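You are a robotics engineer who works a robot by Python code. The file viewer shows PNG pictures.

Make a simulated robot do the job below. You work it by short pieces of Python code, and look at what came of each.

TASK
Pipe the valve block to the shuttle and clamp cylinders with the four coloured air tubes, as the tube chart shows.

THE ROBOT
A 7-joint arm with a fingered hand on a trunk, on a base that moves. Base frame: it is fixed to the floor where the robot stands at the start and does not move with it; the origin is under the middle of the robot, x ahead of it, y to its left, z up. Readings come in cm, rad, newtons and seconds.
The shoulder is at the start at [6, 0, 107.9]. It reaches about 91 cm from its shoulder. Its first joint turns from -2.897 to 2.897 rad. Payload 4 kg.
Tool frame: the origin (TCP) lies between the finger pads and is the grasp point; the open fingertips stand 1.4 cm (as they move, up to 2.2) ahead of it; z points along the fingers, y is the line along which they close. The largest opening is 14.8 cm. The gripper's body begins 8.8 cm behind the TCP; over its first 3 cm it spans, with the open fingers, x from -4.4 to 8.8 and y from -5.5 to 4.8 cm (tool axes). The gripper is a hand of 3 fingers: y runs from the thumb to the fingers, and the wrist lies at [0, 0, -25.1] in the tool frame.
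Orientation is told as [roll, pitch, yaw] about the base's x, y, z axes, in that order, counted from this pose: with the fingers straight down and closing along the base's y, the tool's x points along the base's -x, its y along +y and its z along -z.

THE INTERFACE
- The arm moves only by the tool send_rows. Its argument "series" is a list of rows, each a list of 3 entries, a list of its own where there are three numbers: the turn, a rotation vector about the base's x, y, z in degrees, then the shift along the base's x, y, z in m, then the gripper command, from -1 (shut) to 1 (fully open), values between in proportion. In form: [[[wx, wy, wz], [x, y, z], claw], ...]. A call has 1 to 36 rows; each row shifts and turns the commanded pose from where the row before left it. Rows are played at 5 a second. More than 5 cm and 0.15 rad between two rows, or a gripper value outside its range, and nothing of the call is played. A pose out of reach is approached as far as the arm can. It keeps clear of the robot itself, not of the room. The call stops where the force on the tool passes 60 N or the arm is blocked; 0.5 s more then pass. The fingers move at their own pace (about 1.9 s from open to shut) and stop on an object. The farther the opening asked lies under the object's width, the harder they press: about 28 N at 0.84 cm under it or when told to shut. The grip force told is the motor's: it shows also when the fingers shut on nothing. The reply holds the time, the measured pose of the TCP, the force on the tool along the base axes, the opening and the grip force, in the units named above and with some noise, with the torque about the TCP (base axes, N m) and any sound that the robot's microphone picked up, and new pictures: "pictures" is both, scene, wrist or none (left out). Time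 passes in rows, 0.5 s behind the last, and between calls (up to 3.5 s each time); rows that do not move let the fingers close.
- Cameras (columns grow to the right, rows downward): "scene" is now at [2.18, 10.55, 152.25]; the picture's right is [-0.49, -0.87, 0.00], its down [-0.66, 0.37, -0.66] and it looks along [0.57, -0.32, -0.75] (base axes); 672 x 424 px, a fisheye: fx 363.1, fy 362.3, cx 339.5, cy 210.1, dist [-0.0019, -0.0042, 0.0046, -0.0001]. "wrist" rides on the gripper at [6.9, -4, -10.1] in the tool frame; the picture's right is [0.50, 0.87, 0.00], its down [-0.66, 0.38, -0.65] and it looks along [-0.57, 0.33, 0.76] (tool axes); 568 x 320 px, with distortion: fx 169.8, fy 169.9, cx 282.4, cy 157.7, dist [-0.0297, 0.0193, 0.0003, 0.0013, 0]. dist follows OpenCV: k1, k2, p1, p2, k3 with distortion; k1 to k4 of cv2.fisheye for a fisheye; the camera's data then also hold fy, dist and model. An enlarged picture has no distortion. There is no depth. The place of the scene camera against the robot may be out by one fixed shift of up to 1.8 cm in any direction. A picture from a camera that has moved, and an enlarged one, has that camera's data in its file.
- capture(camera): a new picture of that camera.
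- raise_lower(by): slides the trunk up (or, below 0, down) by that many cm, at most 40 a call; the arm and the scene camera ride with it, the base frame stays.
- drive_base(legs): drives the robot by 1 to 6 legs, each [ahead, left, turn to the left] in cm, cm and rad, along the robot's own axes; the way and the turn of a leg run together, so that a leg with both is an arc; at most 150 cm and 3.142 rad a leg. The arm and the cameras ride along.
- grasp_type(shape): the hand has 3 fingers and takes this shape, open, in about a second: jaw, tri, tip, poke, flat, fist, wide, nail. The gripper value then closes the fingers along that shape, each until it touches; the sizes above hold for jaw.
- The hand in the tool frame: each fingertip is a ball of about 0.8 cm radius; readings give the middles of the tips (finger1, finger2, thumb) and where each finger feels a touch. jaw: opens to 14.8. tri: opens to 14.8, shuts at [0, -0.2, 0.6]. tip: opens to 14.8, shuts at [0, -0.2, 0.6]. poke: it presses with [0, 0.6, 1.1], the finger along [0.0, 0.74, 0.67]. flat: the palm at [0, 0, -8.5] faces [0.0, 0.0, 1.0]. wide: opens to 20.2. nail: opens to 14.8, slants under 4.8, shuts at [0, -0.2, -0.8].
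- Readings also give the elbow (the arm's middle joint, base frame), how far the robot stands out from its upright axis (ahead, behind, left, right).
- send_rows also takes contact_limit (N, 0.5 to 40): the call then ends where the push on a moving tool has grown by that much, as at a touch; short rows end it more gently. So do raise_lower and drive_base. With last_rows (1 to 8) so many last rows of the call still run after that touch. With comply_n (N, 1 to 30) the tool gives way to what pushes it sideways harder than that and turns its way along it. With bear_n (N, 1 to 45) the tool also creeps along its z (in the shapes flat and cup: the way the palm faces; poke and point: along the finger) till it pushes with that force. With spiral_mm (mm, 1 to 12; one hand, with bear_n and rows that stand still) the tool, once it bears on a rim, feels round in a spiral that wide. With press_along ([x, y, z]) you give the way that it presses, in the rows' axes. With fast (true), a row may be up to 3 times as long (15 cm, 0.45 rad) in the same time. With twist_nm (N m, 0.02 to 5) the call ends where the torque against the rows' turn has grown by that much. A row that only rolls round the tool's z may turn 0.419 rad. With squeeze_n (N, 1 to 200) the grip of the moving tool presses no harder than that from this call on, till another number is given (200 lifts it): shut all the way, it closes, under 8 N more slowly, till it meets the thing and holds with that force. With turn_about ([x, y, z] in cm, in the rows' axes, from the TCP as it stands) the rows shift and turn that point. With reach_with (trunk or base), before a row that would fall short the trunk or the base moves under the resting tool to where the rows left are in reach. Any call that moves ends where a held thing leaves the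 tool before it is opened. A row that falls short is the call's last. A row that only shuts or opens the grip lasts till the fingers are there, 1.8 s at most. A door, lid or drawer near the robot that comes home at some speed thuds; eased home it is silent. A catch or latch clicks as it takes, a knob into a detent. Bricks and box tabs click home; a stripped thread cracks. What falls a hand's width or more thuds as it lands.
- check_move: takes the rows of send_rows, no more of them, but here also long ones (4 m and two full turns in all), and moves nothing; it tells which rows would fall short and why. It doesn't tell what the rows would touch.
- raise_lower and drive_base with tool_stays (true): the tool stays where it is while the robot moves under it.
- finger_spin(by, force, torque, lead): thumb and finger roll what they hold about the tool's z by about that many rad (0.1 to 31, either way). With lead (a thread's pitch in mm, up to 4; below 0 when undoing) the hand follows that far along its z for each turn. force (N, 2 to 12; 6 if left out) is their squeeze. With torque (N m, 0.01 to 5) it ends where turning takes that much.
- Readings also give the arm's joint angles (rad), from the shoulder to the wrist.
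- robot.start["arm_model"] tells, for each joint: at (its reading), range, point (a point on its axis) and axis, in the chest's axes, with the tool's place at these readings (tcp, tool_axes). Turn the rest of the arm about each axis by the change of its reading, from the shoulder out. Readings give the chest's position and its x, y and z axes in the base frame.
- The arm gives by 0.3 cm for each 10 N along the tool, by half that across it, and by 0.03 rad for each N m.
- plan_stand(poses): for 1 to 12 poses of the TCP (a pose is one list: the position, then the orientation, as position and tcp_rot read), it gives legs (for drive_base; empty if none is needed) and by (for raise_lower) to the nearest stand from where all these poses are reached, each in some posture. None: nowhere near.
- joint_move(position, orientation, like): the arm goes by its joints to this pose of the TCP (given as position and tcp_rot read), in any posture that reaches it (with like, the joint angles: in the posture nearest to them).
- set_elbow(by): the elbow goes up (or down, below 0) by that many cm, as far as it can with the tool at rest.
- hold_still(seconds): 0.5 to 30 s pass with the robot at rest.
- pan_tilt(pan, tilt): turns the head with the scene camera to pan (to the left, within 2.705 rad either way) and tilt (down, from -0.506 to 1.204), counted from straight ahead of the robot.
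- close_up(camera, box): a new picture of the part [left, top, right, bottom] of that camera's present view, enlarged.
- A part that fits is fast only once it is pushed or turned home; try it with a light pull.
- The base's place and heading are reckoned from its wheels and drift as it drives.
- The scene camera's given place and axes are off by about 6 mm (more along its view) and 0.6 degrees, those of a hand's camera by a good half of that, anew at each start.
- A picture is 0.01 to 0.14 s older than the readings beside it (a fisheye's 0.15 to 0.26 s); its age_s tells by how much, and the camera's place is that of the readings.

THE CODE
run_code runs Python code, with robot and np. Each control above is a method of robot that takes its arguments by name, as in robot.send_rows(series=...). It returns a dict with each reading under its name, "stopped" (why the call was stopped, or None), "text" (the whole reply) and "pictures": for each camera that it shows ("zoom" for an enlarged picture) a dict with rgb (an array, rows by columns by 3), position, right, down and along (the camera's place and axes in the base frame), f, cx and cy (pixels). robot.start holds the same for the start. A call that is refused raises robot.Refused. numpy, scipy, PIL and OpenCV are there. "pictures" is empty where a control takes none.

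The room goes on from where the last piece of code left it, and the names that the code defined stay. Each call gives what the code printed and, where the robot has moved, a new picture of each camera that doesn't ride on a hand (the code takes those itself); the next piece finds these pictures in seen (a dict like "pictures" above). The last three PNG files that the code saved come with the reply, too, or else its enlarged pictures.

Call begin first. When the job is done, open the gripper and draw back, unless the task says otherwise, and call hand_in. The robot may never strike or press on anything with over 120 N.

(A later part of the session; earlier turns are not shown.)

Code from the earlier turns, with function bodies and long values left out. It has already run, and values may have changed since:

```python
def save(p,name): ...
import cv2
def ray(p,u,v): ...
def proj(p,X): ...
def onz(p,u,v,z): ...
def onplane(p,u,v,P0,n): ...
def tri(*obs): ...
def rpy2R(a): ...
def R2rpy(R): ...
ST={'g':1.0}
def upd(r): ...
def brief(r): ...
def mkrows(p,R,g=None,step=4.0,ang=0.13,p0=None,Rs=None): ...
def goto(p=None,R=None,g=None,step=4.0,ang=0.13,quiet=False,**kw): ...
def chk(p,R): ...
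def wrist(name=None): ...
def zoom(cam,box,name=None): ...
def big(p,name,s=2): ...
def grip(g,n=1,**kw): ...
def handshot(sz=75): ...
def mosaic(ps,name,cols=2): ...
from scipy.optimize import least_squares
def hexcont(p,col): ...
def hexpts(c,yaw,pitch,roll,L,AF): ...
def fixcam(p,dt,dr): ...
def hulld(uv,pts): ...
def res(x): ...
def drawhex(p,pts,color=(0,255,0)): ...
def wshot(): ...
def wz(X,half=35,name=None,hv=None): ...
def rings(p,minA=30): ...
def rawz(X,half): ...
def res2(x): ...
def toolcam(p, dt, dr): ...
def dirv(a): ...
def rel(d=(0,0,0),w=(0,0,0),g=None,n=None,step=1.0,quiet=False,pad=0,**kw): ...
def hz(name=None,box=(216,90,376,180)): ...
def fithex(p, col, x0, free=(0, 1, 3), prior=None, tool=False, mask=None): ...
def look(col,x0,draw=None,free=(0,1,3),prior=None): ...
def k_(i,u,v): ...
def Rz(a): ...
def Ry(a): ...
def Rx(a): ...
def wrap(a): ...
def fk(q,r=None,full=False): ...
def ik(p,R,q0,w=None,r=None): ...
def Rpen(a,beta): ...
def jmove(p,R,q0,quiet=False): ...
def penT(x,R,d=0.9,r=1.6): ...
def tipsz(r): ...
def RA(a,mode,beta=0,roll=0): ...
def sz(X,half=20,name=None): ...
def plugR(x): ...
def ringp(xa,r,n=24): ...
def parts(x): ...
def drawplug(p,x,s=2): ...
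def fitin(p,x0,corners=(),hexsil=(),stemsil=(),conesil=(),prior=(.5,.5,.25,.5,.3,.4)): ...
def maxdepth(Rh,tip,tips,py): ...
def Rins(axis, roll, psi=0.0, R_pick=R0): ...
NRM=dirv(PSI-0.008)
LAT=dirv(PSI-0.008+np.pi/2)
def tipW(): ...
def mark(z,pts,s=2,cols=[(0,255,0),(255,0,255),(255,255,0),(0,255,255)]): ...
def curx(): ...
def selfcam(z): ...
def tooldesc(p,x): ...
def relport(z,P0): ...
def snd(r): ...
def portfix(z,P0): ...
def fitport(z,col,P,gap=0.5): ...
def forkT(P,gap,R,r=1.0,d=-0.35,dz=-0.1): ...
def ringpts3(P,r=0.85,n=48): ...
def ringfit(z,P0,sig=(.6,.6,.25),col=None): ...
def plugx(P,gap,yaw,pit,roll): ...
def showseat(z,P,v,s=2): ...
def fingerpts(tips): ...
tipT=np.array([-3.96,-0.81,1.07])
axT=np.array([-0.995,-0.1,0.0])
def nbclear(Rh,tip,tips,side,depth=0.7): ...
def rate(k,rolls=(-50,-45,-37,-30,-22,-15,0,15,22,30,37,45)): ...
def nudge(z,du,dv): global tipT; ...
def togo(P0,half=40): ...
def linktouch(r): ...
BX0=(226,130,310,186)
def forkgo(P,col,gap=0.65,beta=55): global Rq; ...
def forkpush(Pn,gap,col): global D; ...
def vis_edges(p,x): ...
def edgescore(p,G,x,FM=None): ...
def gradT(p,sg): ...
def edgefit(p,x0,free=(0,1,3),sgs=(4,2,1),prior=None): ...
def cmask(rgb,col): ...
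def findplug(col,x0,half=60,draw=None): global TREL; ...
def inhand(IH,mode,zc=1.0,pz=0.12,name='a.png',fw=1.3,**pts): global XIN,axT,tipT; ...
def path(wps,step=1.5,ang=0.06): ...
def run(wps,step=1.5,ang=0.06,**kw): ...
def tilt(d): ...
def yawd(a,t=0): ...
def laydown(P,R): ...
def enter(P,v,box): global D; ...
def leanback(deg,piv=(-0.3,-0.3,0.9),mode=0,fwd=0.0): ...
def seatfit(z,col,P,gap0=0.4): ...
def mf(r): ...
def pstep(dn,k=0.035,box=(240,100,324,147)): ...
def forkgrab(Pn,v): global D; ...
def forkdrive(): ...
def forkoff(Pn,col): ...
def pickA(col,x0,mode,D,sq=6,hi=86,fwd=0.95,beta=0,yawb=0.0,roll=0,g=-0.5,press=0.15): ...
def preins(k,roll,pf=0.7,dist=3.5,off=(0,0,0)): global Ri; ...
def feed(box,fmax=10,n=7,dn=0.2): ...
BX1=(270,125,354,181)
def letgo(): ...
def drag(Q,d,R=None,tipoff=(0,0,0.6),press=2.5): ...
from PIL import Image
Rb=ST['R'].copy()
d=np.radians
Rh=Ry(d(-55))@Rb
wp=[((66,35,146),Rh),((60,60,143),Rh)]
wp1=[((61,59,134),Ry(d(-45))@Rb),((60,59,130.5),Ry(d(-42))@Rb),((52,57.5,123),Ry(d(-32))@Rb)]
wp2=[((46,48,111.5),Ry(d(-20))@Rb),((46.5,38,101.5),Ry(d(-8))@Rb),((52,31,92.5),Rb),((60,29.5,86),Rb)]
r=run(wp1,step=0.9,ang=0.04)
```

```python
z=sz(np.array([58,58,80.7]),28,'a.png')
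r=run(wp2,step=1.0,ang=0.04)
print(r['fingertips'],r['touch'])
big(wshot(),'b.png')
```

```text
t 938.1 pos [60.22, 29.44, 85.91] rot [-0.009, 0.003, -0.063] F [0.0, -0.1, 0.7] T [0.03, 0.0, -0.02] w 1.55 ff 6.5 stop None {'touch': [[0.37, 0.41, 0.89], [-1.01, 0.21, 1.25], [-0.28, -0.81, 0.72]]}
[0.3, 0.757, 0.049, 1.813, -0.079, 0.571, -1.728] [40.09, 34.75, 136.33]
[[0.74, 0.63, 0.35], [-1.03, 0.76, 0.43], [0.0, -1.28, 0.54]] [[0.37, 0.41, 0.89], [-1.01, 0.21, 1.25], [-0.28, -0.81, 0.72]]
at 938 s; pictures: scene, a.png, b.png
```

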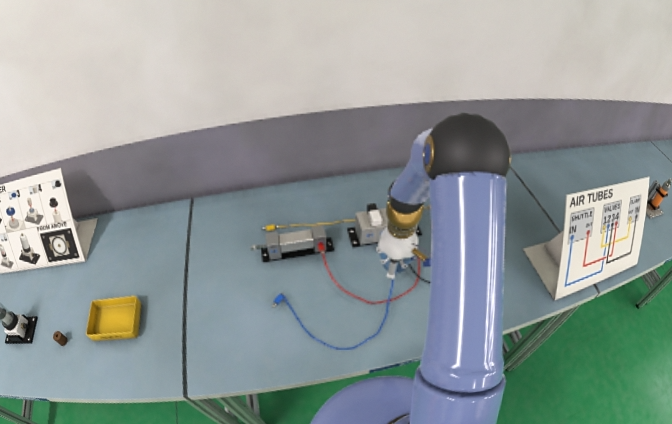

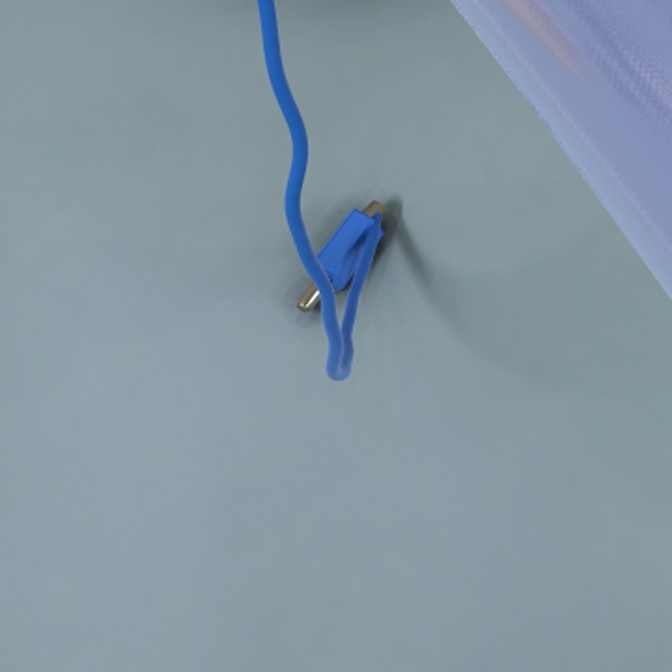

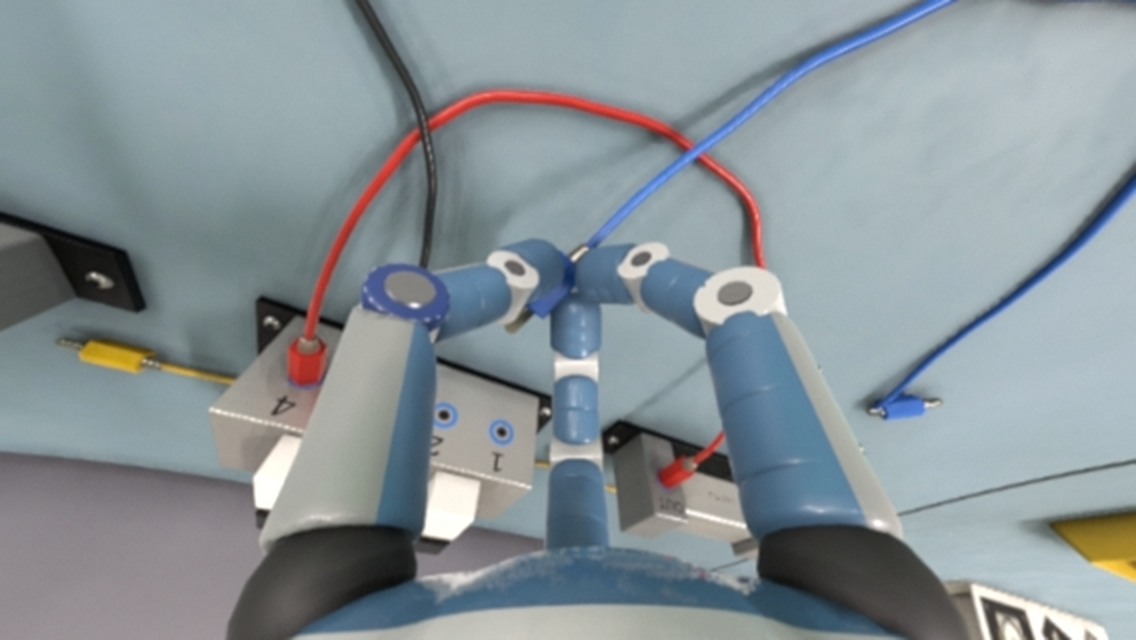

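```python
laydown([61.5,29.5],Rb)
goto([61.5,29.5,87],RA(-0.05,1),g=-0.5,quiet=True); rel(pad=2,quiet=True)
D=[]
w=wshot(); big(w,'b.png')
x=findplug('blue',[62,29.2,80.75,0.1,0,0],draw=D)
mosaic(D,'a.png',1)
```

```text
t 942.2 pos [61.38, 29.54, 82.18] rot [-0.001, -0.003, -0.054] F [-0.7, -0.9, 1.3] T [0.01, 0.01, 0.01] w 1.27 ff 7.9 stop stopped in row 14: the force on the tool changed by as much as was asked; the commanded pose now lies on the row's line, as far along as the tool got {'touch': [[0.47, 0.32, 0.91], [-0.96, 0.37, 1.41], [-0.29, -0.71, 0.82]]}
plug [62.299 29.196 80.75  -0.357] err 0.31 in tool [-0.817  0.546  6.282]
at 948 s; pictures: scene, b.png, a.png
```

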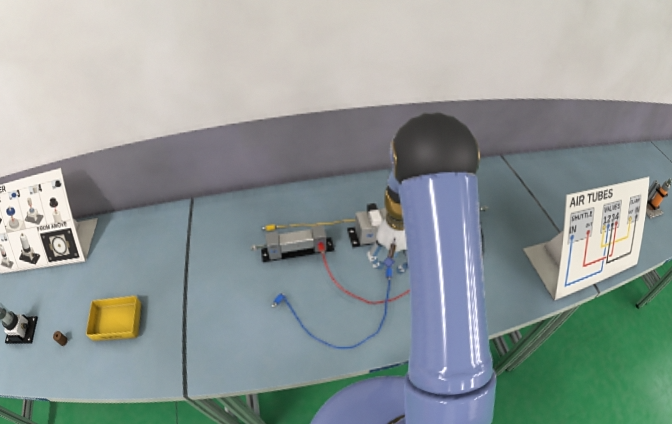

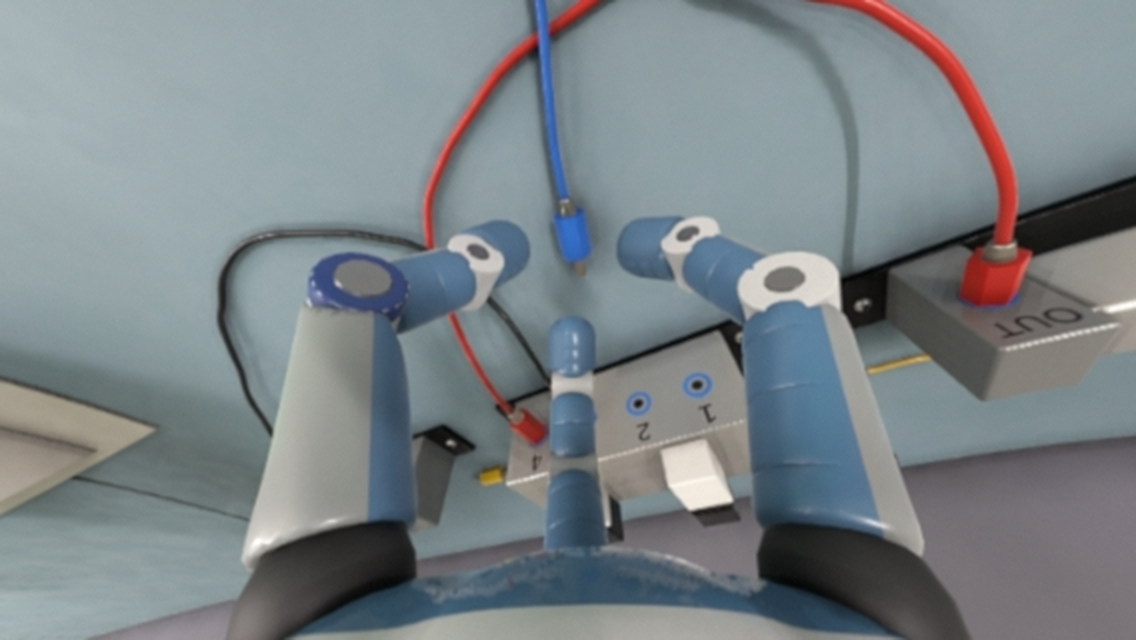

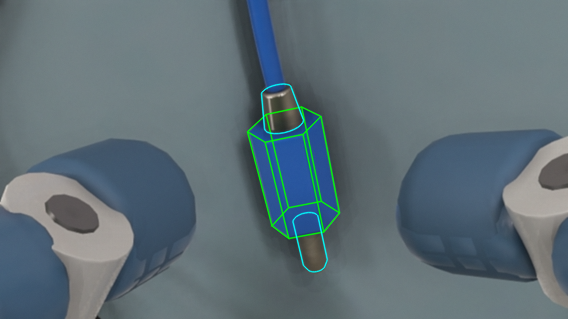

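```python
D=[]
x=pickA('blue',x,1,D,fwd=0.95)
r=rel([0,0,3],step=0.4,pad=8); print(r['fingertips'])
IH=hz('b.png',(238,115,334,180))
mosaic([cv2.resize(d_,(568,320)) for d_ in D],'a.png')
print(IH['rgb'].shape)
```

```text
plug [62.363 28.916 80.75  -0.359] err 0.31 in tool [-0.148 -0.186  5.37 ]
plug [62.35  28.971 80.75  -0.357] err 0.32 in tool [0.031 1.147 2.586]
plug [62.386 28.949 80.75  -0.362] err 0.30 in tool [-0.157  1.02   1.136]
  corr [ 0.002 -0.032  0.   ] fwd now 0.96
t 954.6 pos [61.4, 28.98, 81.55] rot [-0.001, -0.003, -1.409] F [-0.7, -0.2, 1.1] T [0.0, 0.0, 0.02] w 3.72 ff 0.1 stop stopped in row 6: the force on the tool changed by as much as was asked; the commanded pose now lies on the row's line, as far along as the tool got {'touch': [[2.11, 1.38, 1.48], [-2.08, 1.56, 1.5], None]}
t 958.8 pos [61.41, 28.97, 81.53] rot [0.001, -0.001, -1.409] F [-0.6, -0.4, 5.0] T [0.03, -0.04, -0.02] w 1.86 ff 5.1 stop None {'touch': [[0.95, 0.64, 0.8], [-0.7, 0.65, 0.72], [0.55, -1.03, 0.73]]}
[[1.4, 0.79, 0.51], [-1.23, 0.5, 0.45], [0.02, -1.38, 0.47]] [81.02 81.08 81.06] [-0.65, -0.08, 5.68]
t 962.2 pos [61.41, 29.01, 84.29] rot [-0.001, -0.003, -1.409] F [-0.4, -0.3, -0.4] T [0.01, 0.01, 0.0] w 1.46 ff 6.0 stop None {'touch': [[0.6, 0.6, 0.9], [-0.7, 0.73, 1.08], [-0.13, -0.51, 0.65]]}
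[[1.13, 0.53, 0.45], [-1.13, 0.34, 0.44], [-0.05, -1.13, 0.39]]
(319, 568, 3)
at 962 s; pictures: scene, b.png, a.png
```

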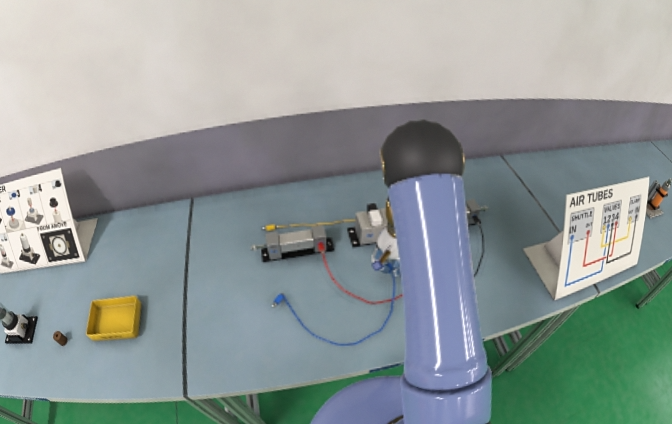

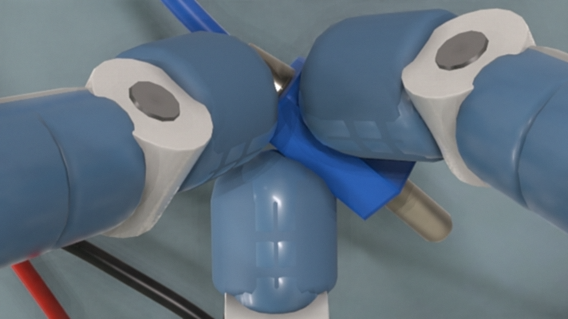

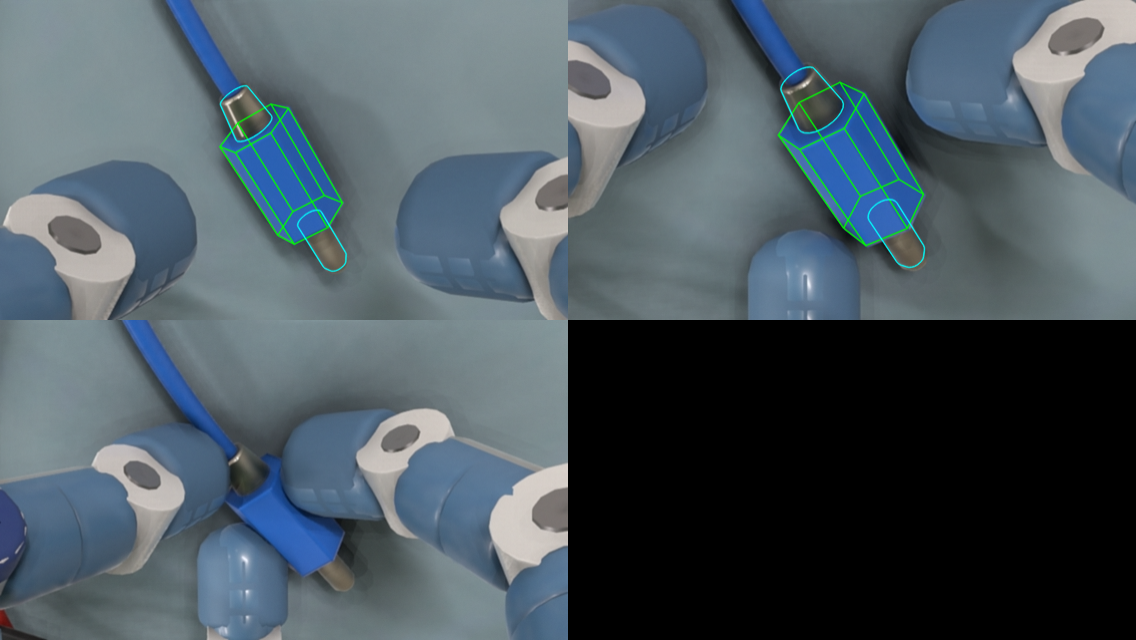

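```python
def grid(p,name='b.png',s=2,box=None):
    im=cv2.resize(p['rgb'],None,fx=s,fy=s,interpolation=cv2.INTER_CUBIC).copy()
    im=np.clip((im/255.)**0.75*255,0,255).astype(np.uint8)
    for u in range(0,p['rgb'].shape[1],50):
        cv2.line(im,(u*s,0),(u*s,8),(255,255,0),1); cv2.putText(im,str(u),(u*s+2,20),0,0.4,(255,255,0),1)
    for v in range(0,p['rgb'].shape[0],50):
        cv2.line(im,(0,v*s),(8,v*s),(255,255,0),1); cv2.putText(im,str(v),(10,v*s+4),0,0.4,(255,255,0),1)
    Image.fromarray(im).save(name)
r=rel(pad=4,quiet=True); print(r['fingertips'])
IH=hz(None,(238,115,334,180)); grid(IH)
```

```text
[[1.13, 0.53, 0.45], [-1.13, 0.34, 0.44], [-0.05, -1.13, 0.39]]
at 963 s; pictures: scene, b.png
```

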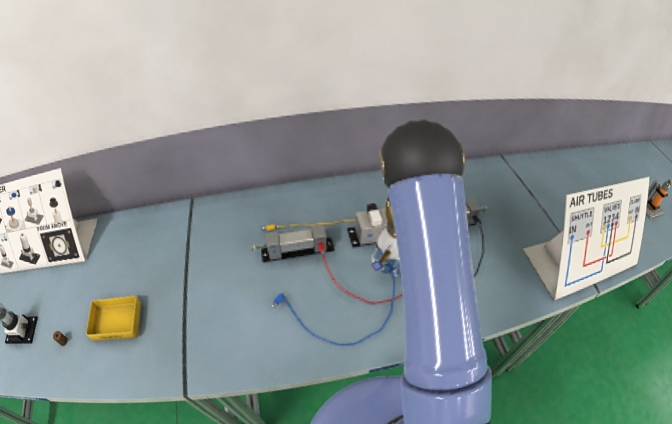

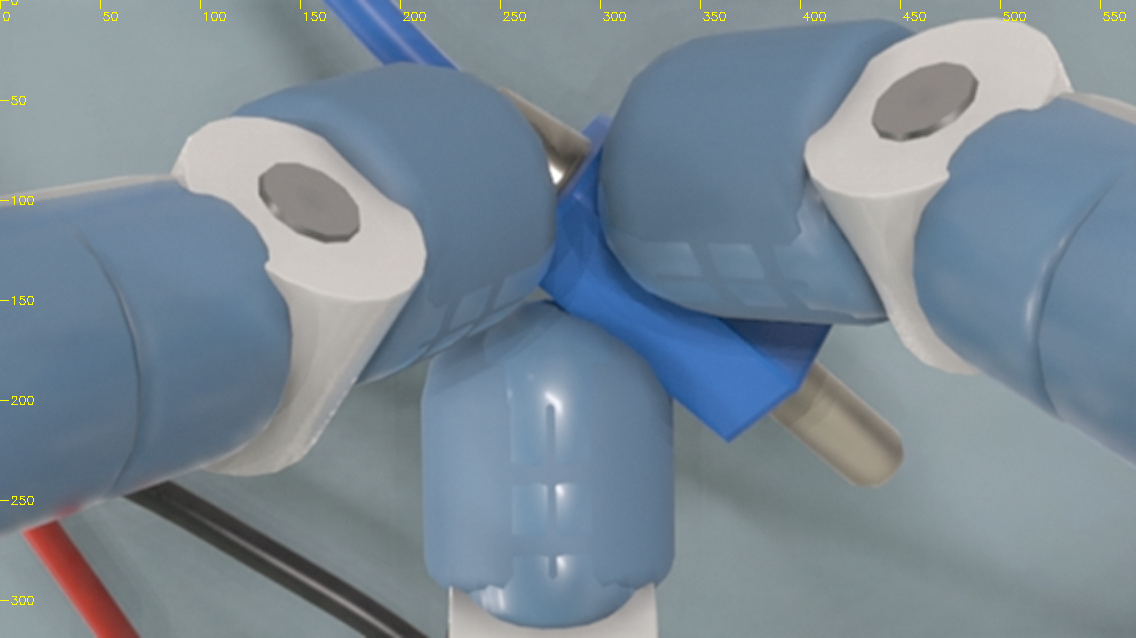

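```python
xi=inhand(IH,1,fw=1.1,pz=.15,zc=1.0,corners=[(364.5,220.5),(399,194),(300,58)],hexsil=[(340,202),(274,146),(412,168),(294,66)],stemsil=[(388,209),(421,239),(411,183),(445,214),(451,229),(435,243),(446,238)],conesil=[(255,46),(290,68)])
rate('V2')
```

```text
cost 3.6
centre [-0.064  0.917  1.013] axis [-0.155  0.96  -0.231] tip [-0.467  3.415  0.411]
mirrored [-3.191 -1.302  0.411] [-0.909 -0.346 -0.231]
(-50, -45, -37, -30, -22, -15, 0, 15, 22, 30, 37, 45)
V2 [-0.22 -0.22 -0.26 -0.33 -0.28 -0.05 -0.58 -0.87 -1.03 -1.14 -1.21 -1.36]
nb -1 [ 2.19  2.07  1.89  1.73  1.53  1.3   0.66 -0.16 -0.56 -1.   -1.39 -1.7 ]
nb 1 [-1.45 -1.72 -1.36 -1.01 -0.54 -0.13  0.7   1.34  1.57  1.77  1.93  2.11]
at 963 s; pictures: a.png
```

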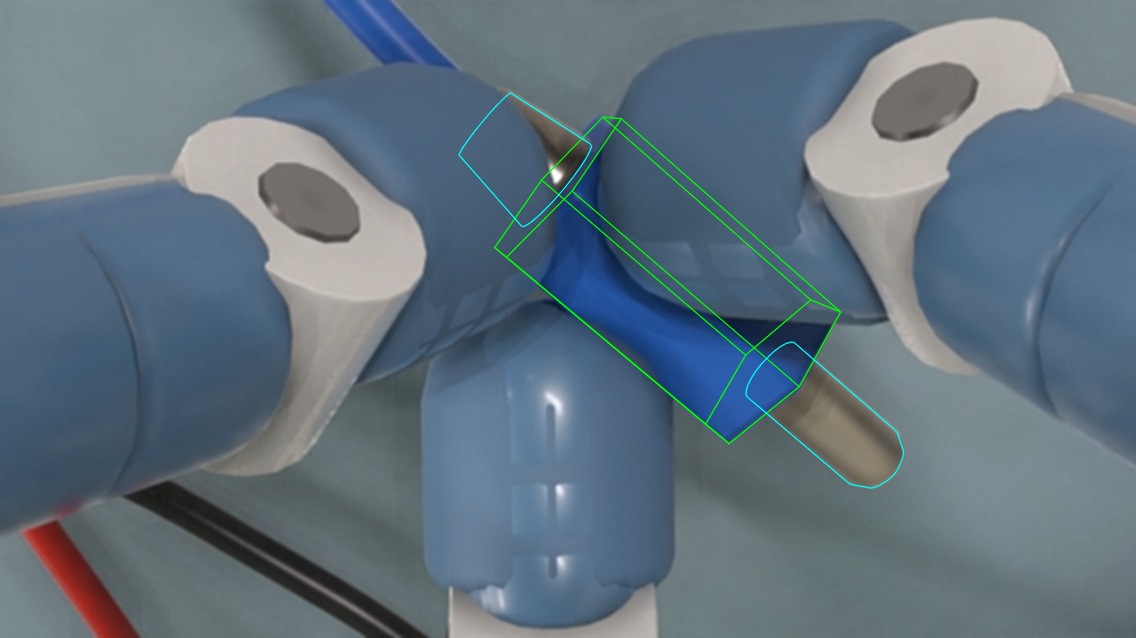

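```python
ax0=axT.copy()
for pf in (0,0.3,0.6):
    axT=ax0.copy(); axT[2]*=pf; axT/=np.linalg.norm(axT); print('pf',pf); rate('V2',(-45,-37,-30,-22,-15,-8,0))
axT=ax0
```

```text
pf 0
(-45, -37, -30, -22, -15, -8, 0)
V2 [0.85 0.84 0.84 0.84 0.9  0.89 0.56]
nb -1 [1.47 1.35 1.25 1.08 0.88 0.63 0.29]
nb 1 [-1.49 -1.67 -1.21 -0.82 -0.5  -0.14  0.26]
pf 0.3
(-45, -37, -30, -22, -15, -8, 0)
V2 [0.53 0.51 0.51 0.51 0.62 0.67 0.23]
nb -1 [1.66 1.51 1.39 1.22 1.01 0.75 0.41]
nb 1 [-1.56 -1.52 -1.15 -0.75 -0.39 -0.01  0.4 ]
pf 0.6
(-45, -37, -30, -22, -15, -8, 0)
V2 [ 0.2   0.18  0.17  0.17  0.34  0.35 -0.1 ]
nb -1 [1.84 1.67 1.54 1.36 1.14 0.88 0.52]
nb 1 [-1.58 -1.47 -1.08 -0.67 -0.28  0.12  0.53]
at 963 s; pictures: none, as the robot has not moved
```

```python
z=preins('V2',-13,pf=0.15)
```

```text
t 965.2 pos [66.44, 27.85, 84.56] rot [-0.073, -0.218, -1.462] F [1.0, 0.1, -0.7] T [0.0, 0.01, 0.0] w 1.46 ff 6.2 stop None {'touch': [[0.63, 0.59, 0.91], [-0.67, 0.71, 1.12], [-0.08, -0.43, 0.82]]}
[-0.134, 0.983, -0.433, 1.515, 0.197, 0.716, -0.394] [[1.13, 0.53, 0.45], [-1.13, 0.34, 0.44], [-0.06, -0.99, 0.37]]
[322.588 195.299  83.516  61.12 ] [73.228 27.145 84.239]
[481.224 189.207 277.025 177.97 ] [66.259 33.815 90.357]
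at 966 s; pictures: scene, a.png
```

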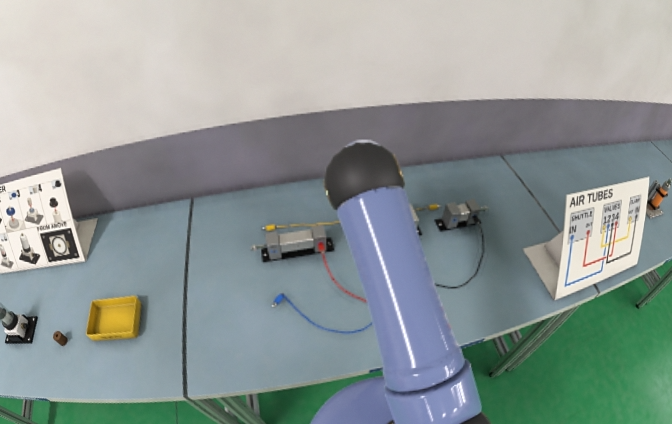

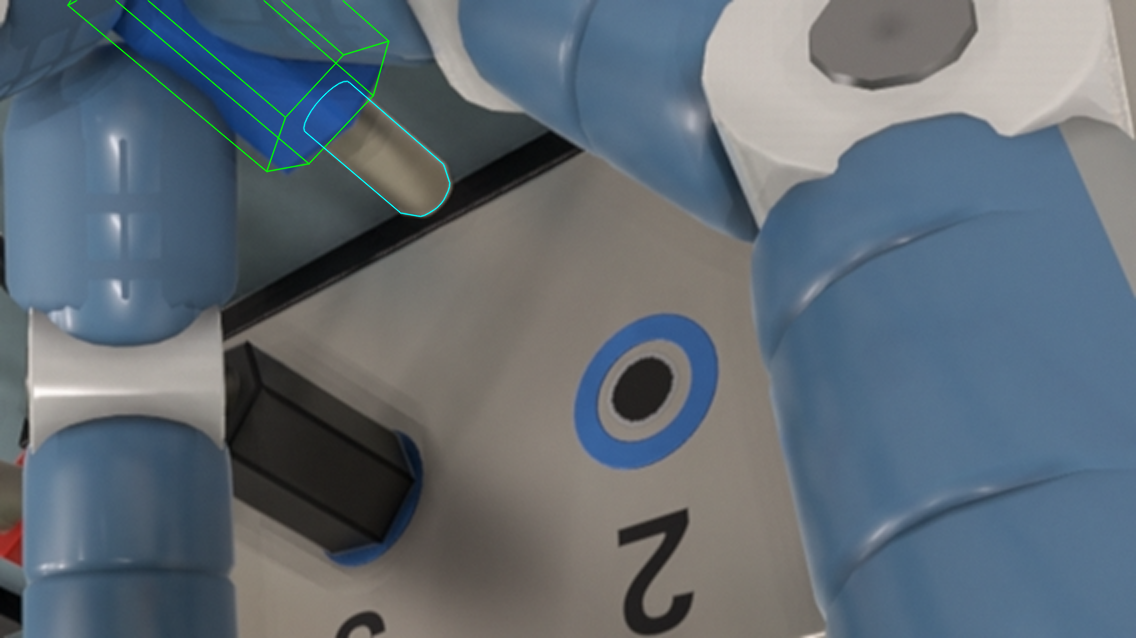

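```python
r=rel(pad=4,quiet=True); print(r['fingertips'])
IH=hz(None,(238,115,334,180)); grid(IH)
```

```text
[[1.13, 0.53, 0.45], [-1.14, 0.49, 0.34], [-0.06, -0.99, 0.37]]
at 967 s; pictures: scene, b.png
```

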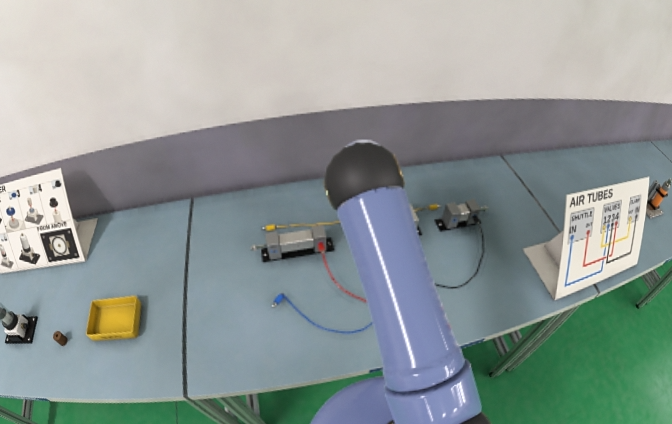

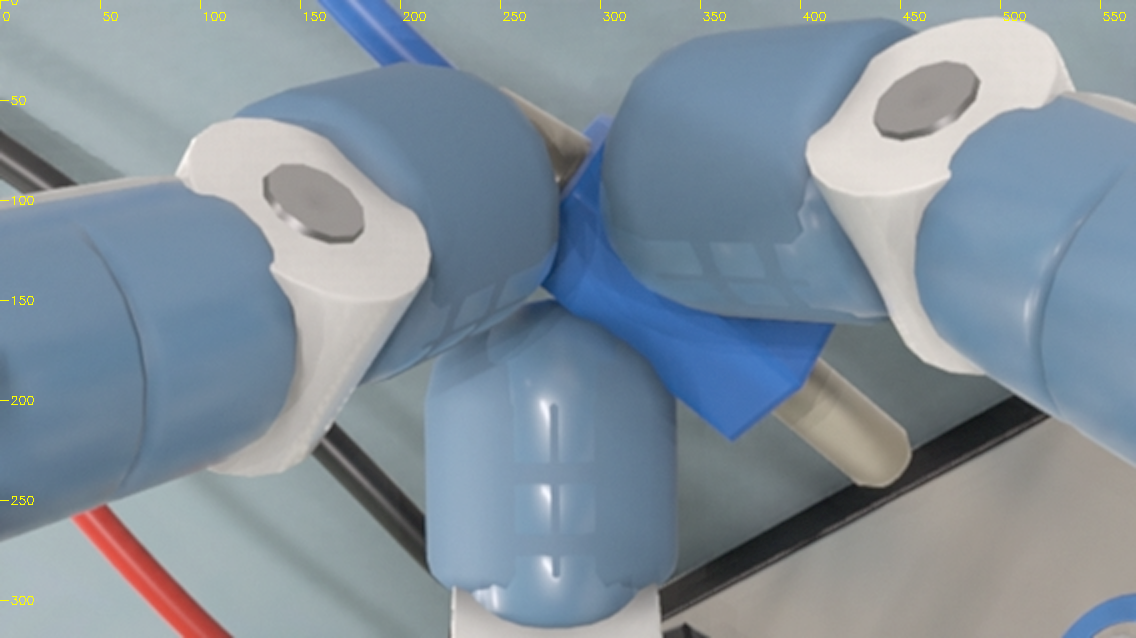

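```python
P,v,im=togo(np.array([73.25,27.2,84.2]))
rel(v-NRM*1.1,step=0.4,pad=2,contact_limit=2.5)
P,v,im2=togo(P)
mosaic([cv2.resize(d_,(568*2,640)) for d_ in [im2]],'a.png',1)
print(BX0,BX1)
```

```text
port [73.267 27.111 84.212] e 0.29 to go (n,lat,up) [ 3.447 -0.322  0.196]
t 968.8 pos [68.61, 27.47, 84.82] rot [-0.074, -0.216, -1.462] F [-0.4, -0.2, 0.3] T [0.0, 0.02, 0.01] w 1.5 ff 5.8 stop None {'touch': [[0.64, 0.57, 0.97], [-0.53, 0.72, 0.99], [0.03, -0.6, 0.87]]}
port [73.231 26.982 84.182] e 0.33 to go (n,lat,up) [ 1.213 -0.195 -0.09 ]
(226, 130, 310, 186) (270, 125, 354, 181)
at 969 s; pictures: scene, a.png
```

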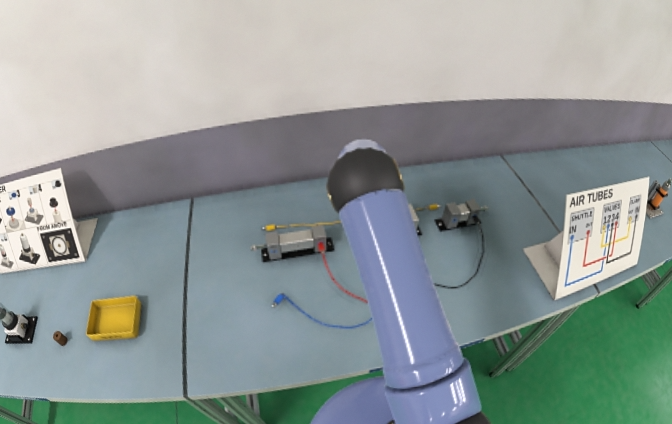

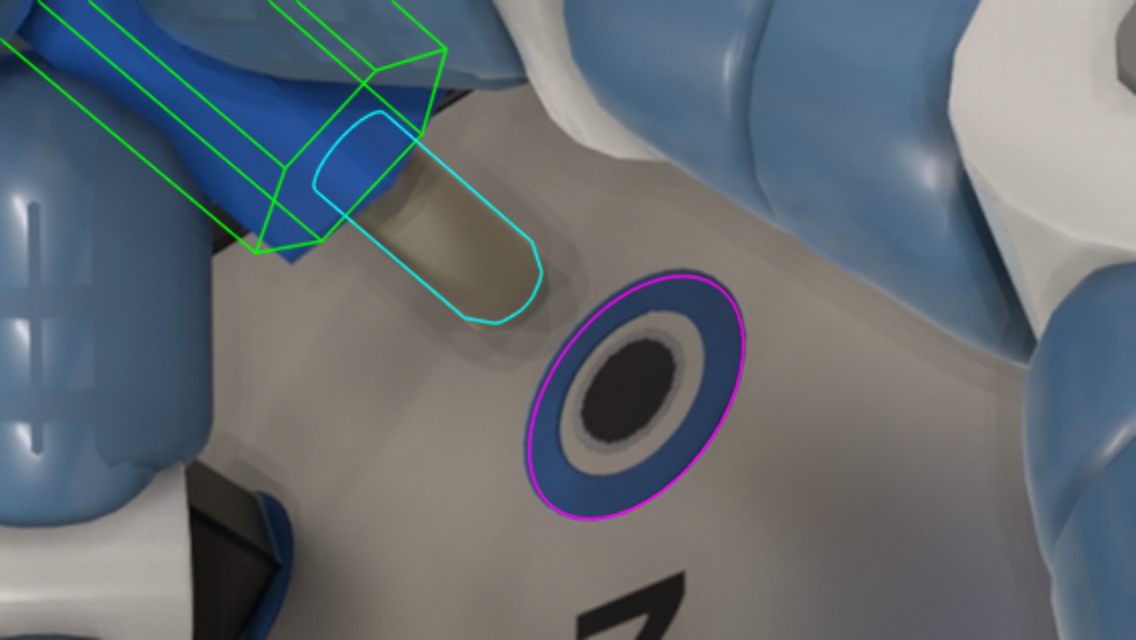

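```python
P=enter(P,v,BX1)
print(ST['r']['fingertips'],ST['r']['touch'])
```

```text
port [73.139 26.94  84.081] e 0.47 to go (n,lat,up) [ 0.478  0.002 -0.062]
t 972.4 pos [69.59, 27.18, 84.51] rot [-0.071, -0.217, -1.462] F [0.1, -0.8, 0.7] T [0.0, 0.01, 0.01] w 1.46 ff 5.5 stop stopped in row 5: the force on the tool changed by as much as was asked; the commanded pose now lies on the row's line, as far along as the tool got {'touch': [[0.56, 0.67, 1.0], [-0.62, 0.64, 0.94], [-0.1, -0.43, 0.67]]}
[[1.13, 0.53, 0.45], [-1.14, 0.42, 0.37], [-0.06, -0.99, 0.37]] [[0.56, 0.67, 1.0], [-0.62, 0.64, 0.94], [-0.1, -0.43, 0.67]]
at 972 s; pictures: scene, a.png
```

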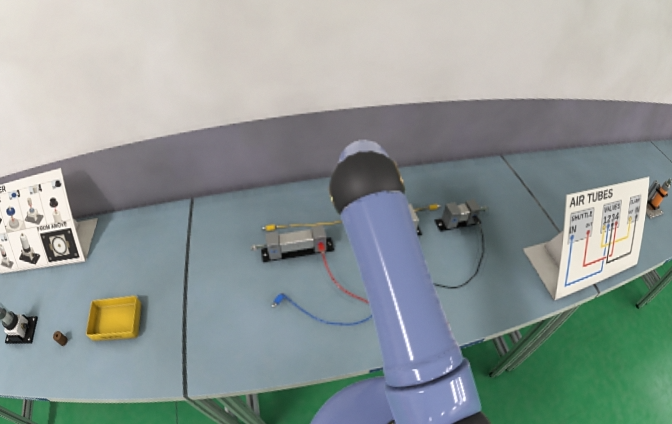

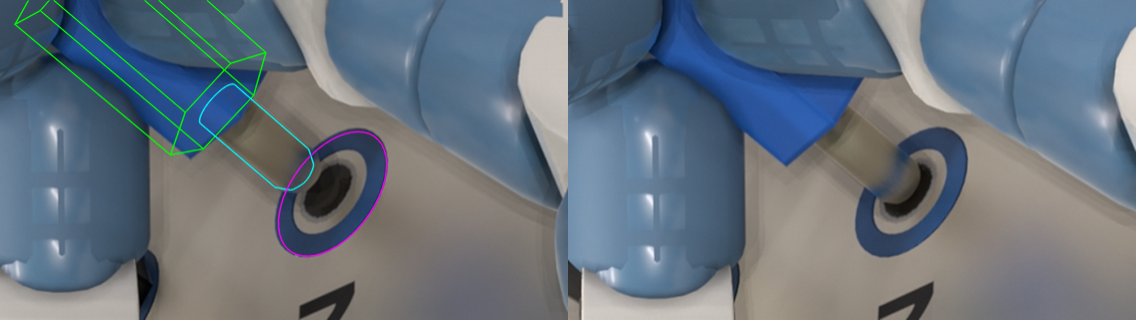

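```python
r=rel(pad=3,quiet=True); print(r['position'],r['mean force'])
D=[]
r=feed(BX1,fmax=6,n=3,dn=0.17)
mosaic([cv2.resize(d_,(568,378)) for d_ in D],'a.png')
```

```text
[69.58, 27.18, 84.52] [-0.21, -0.03, -0.06]
[69.79, 27.12, 84.66] [-0.12, -0.05, -0.11] [[1.13, 0.53, 0.45], [-1.14, 0.42, 0.37], [-0.03, -1.07, 0.26]] 6.0 [] None
    [[0.61, 0.63, 0.99], [-0.57, 0.57, 0.84], [0.0, -0.46, 0.84]]
[69.94, 27.19, 84.6] [-0.81, 0.08, -0.26] [[1.12, 0.39, 0.38], [-1.14, 0.42, 0.37], [-0.03, -1.07, 0.26]] 6.0 [] None
    [[0.65, 0.53, 1.02], [-0.55, 0.57, 0.91], [0.0, -0.48, 0.86]]
[69.97, 27.18, 84.59] [-2.72, 0.54, 0.58] [[1.12, 0.39, 0.38], [-1.14, 0.42, 0.37], [-0.03, -1.07, 0.26]] 5.7 [] None
    [[0.62, 0.6, 1.04], [-0.59, 0.65, 0.9], [0.01, -0.53, 0.8]]
at 977 s; pictures: scene, a.png
```

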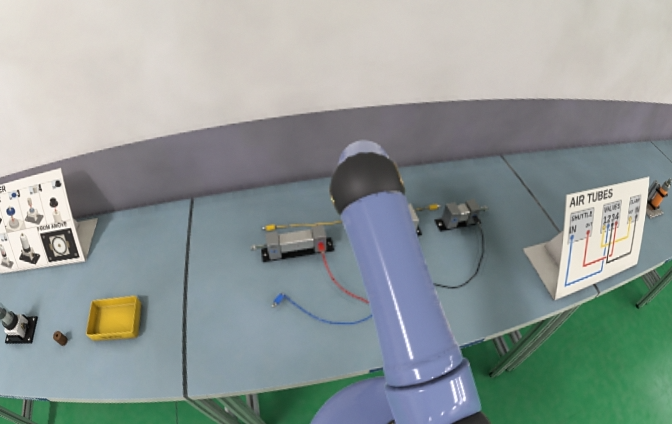

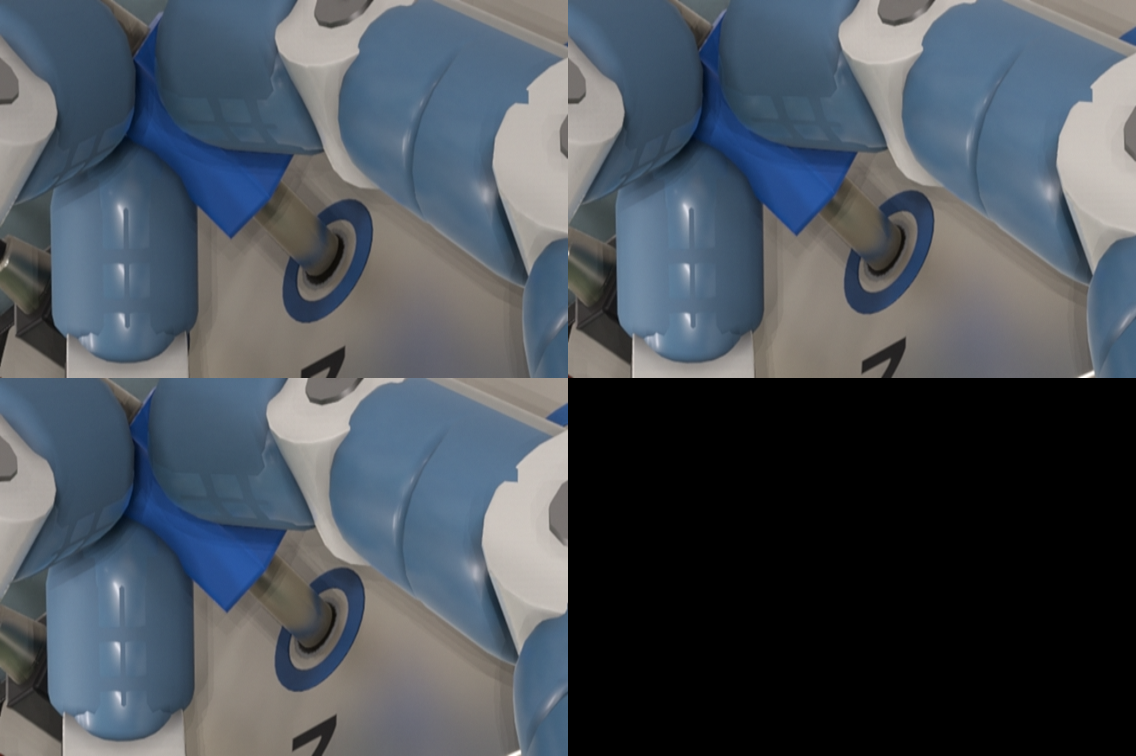

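```python
D=[]
up=ST['R'][:,2]*-1
for i in range(2):
    r=rel(up*0.15+NRM*0.03,step=0.08,pad=3,quiet=True); print(r['position'],r['mean force'],r['fingertips']); 
D.append(hz(None,BX1)['rgb'])
r=feed(BX1,fmax=6.5,n=3,dn=0.17)
mosaic([cv2.resize(d_,(568,378)) for d_ in D],'a.png')
```

```text
[69.89, 27.06, 84.6] [-2.75, 0.05, -0.78] [[1.12, 0.39, 0.38], [-1.1, 0.3, 0.45], [-0.03, -1.07, 0.26]]
[70.01, 27.19, 84.86] [-2.61, -0.52, -0.29] [[1.06, 0.42, 0.5], [-1.08, 0.32, 0.39], [-0.03, -1.07, 0.26]]
[70.18, 27.16, 84.92] [-6.74, 0.48, 0.68] [[1.06, 0.42, 0.5], [-1.1, 0.36, 0.36], [-0.03, -1.07, 0.26]] 6.1 [] None
    [[0.75, 0.55, 1.13], [-0.62, 0.58, 1.1], [-0.03, -0.79, 0.82]]
at 980 s; pictures: scene, a.png
```

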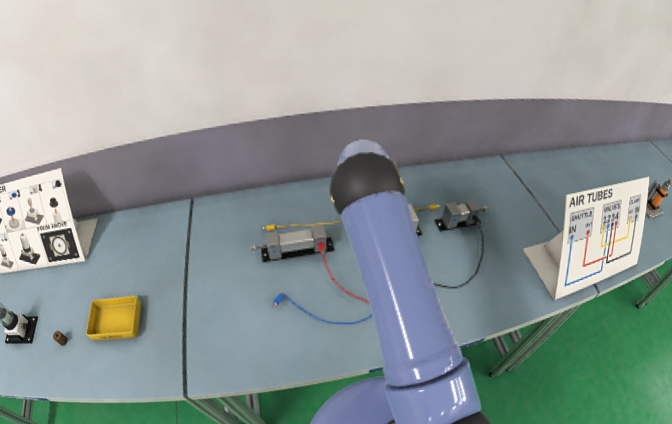

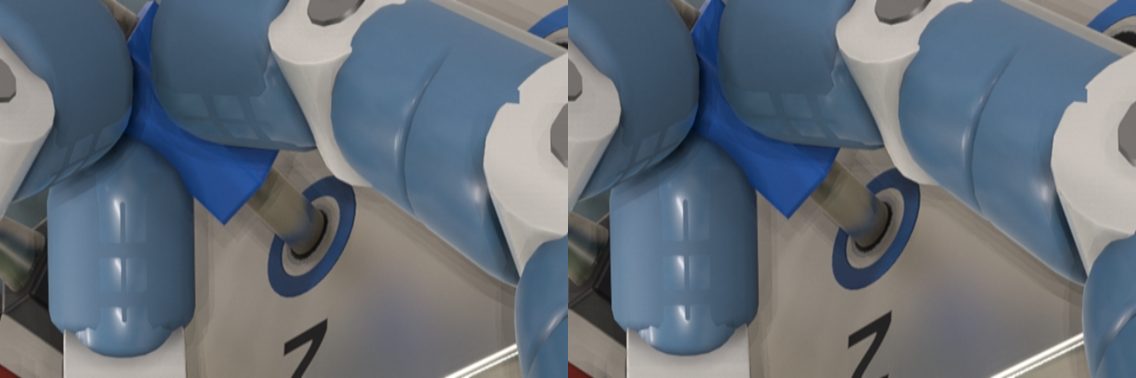

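```python
D=[]
r=feed(BX1,fmax=9,n=3,dn=0.15)
z=wz(P-NRM*0.9,40); q=selfcam(z); Pn,e=ringfit(q,P); v,e2=seatfit(q,'blue',Pn,0.9); print(Pn,e,v,e2)
mosaic([cv2.resize(d_,(568,378)) for d_ in D+[showseat(q,Pn,v,1)]],'a.png')
```

```text
[70.23, 27.16, 84.92] [-8.83, 0.63, 0.63] [[1.14, 0.36, 0.47], [-1.09, 0.19, 0.43], [-0.03, -1.07, 0.26]] 6.1 [] None
    [[0.69, 0.64, 1.06], [-3.11, 2.35, -1.9], [0.05, -0.7, 0.84]]
[73.425 26.795 83.96 ] 0.9341212461417989 [ 0.862 -0.274  0.157 -0.199] 0.18645058390955366
at 981 s; pictures: scene, a.png
```

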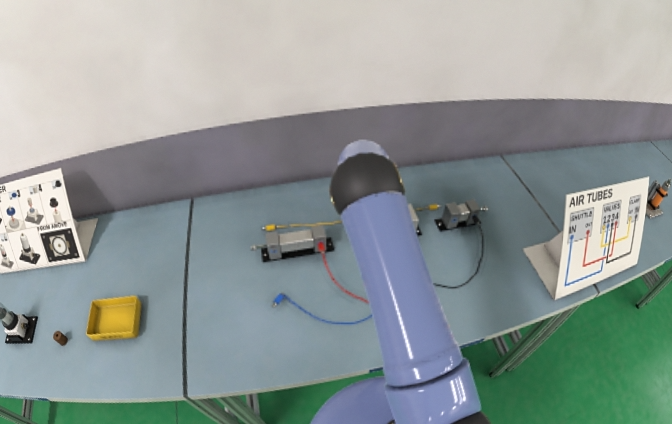

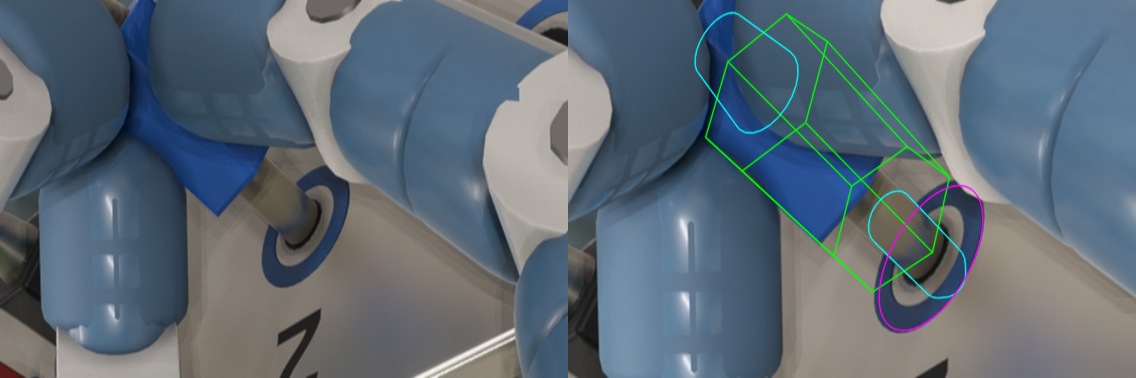

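```python
r=rel(-NRM*0.25,step=0.1,pad=3,quiet=True); print(r['position'],r['mean force'],r['fingertips'],r['touch'])
IH=hz(None,(246,115,342,180)); grid(IH)
```

```text
[70.16, 27.21, 84.94] [-3.36, 0.98, -0.22] [[1.14, 0.36, 0.47], [-1.11, 0.3, 0.42], [-0.03, -1.07, 0.26]] [[0.7, 0.67, 1.11], [-0.63, 0.5, 1.17], [-0.03, -0.77, 0.8]]
at 982 s; pictures: scene, b.png
```

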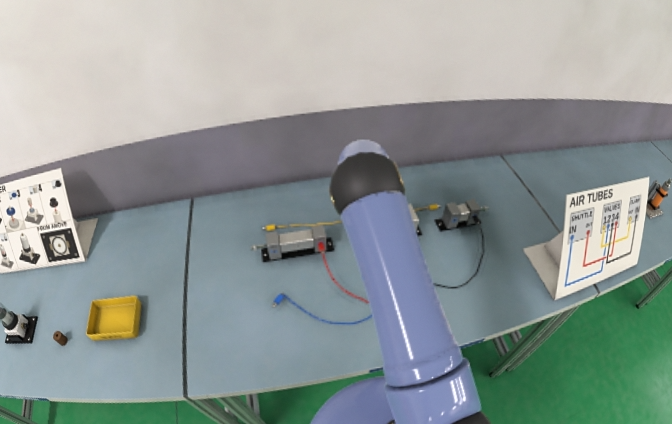

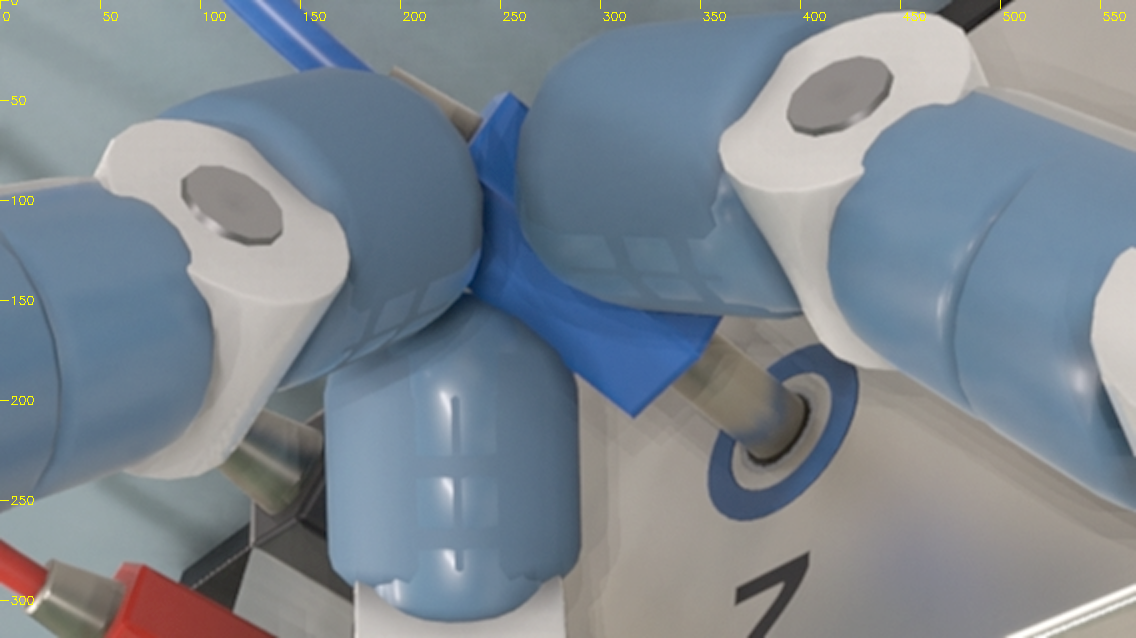

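```python
xi=inhand(IH,1,fw=0.9,pz=.15,zc=1.05,corners=[(317,208.5),(349,180),(254.5,46),(361,159)],hexsil=[(290,187),(238,147),(242,64)],stemsil=[(339,193),(360,212),(372,222),(361,170),(385,188),(398,199)],conesil=[(198,34),(236,56)],name=None)
q=selfcam(IH)
# ring from hand-picked rim points
rp=np.array([(371,260),(356,245),(355,228),(412,173),(428,190),(426,207),(410,237),(392,254),(385,183)],float)
def rr(P_): return hulld(proj(q,ringpts3(P_)),rp)
s=least_squares(rr,P); Pr=s.x; print('port',Pr,np.round(s.fun,1))
tip=IH['tp']+IH['tR']@tipT; ax=IH['tR']@axT
v=Pr-tip; print('tip to port (n,lat,up)',v@NRM,v@LAT,v[2],'axis yaw,pitch-up',np.degrees(np.arctan2(ax@LAT,ax@NRM)),np.degrees(np.arcsin(ax[2])))
im=drawplug(q,xi); cv2.polylines(im,[np.round(proj(q,ringpts3(Pr))*2*8).astype(np.int32)],True,(255,0,255),1,cv2.LINE_AA,3)
Image.fromarray(im).save('a.png')
```

```text
cost 123.9
centre [0.121 0.648 0.909] axis [-0.071  0.921 -0.383] tip [-0.065  3.043 -0.086]
mirrored [-2.668 -1.465 -0.086] [-0.833 -0.399 -0.383]
port [73.115 27.107 84.325] [-0.1 -1.4  0.9 -0.2 -0.4 -0.3  0.3  0.9  0.9]
tip to port (n,lat,up) -0.06168381525643088 -0.339194678052609 -0.498677760966288 axis yaw,pitch-up 9.04589118684411 18.867658024860532
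at 982 s; pictures: a.png
```

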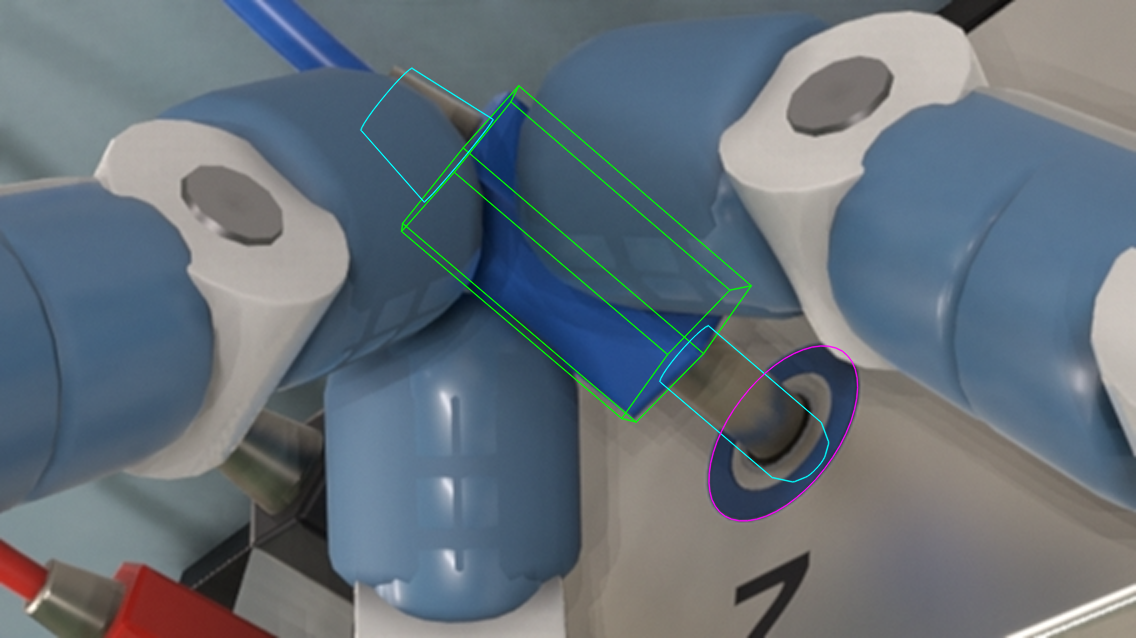

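```python
xi=inhand(IH,1,fw=0.9,pz=.15,zc=1.05,corners=[(317,208.5),(349,180),(254.5,46)],hexsil=[(290,187),(238,147),(242,64),(359,162)],stemsil=[(339,193),(360,212),(372,222),(361,170),(385,188),(398,199)],conesil=[(198,34),(236,56)],name=None)
tip=IH['tp']+IH['tR']@tipT; ax=IH['tR']@axT
v=Pr-tip; print('tip to port (n,lat,up)',v@NRM,v@LAT,v[2],'axis yaw,pitch-up',np.degrees(np.arctan2(ax@LAT,ax@NRM)),np.degrees(np.arcsin(ax[2])))
im=drawplug(q,xi); cv2.polylines(im,[np.round(proj(q,ringpts3(Pr))*2*8).astype(np.int32)],True,(255,0,255),1,cv2.LINE_AA,3)
Image.fromarray(im).save('a.png')
```

```text
cost 17.2
centre [0.05  0.665 1.032] axis [-0.076  0.943 -0.325] tip [-0.148  3.116  0.186]
mirrored [-2.772 -1.43   0.186] [-0.854 -0.405 -0.325]
tip to port (n,lat,up) -0.13614871849081822 -0.2091064261819899 -0.2466694358020618 axis yaw,pitch-up 8.025675473500112 15.475288247247605
at 982 s; pictures: a.png
```

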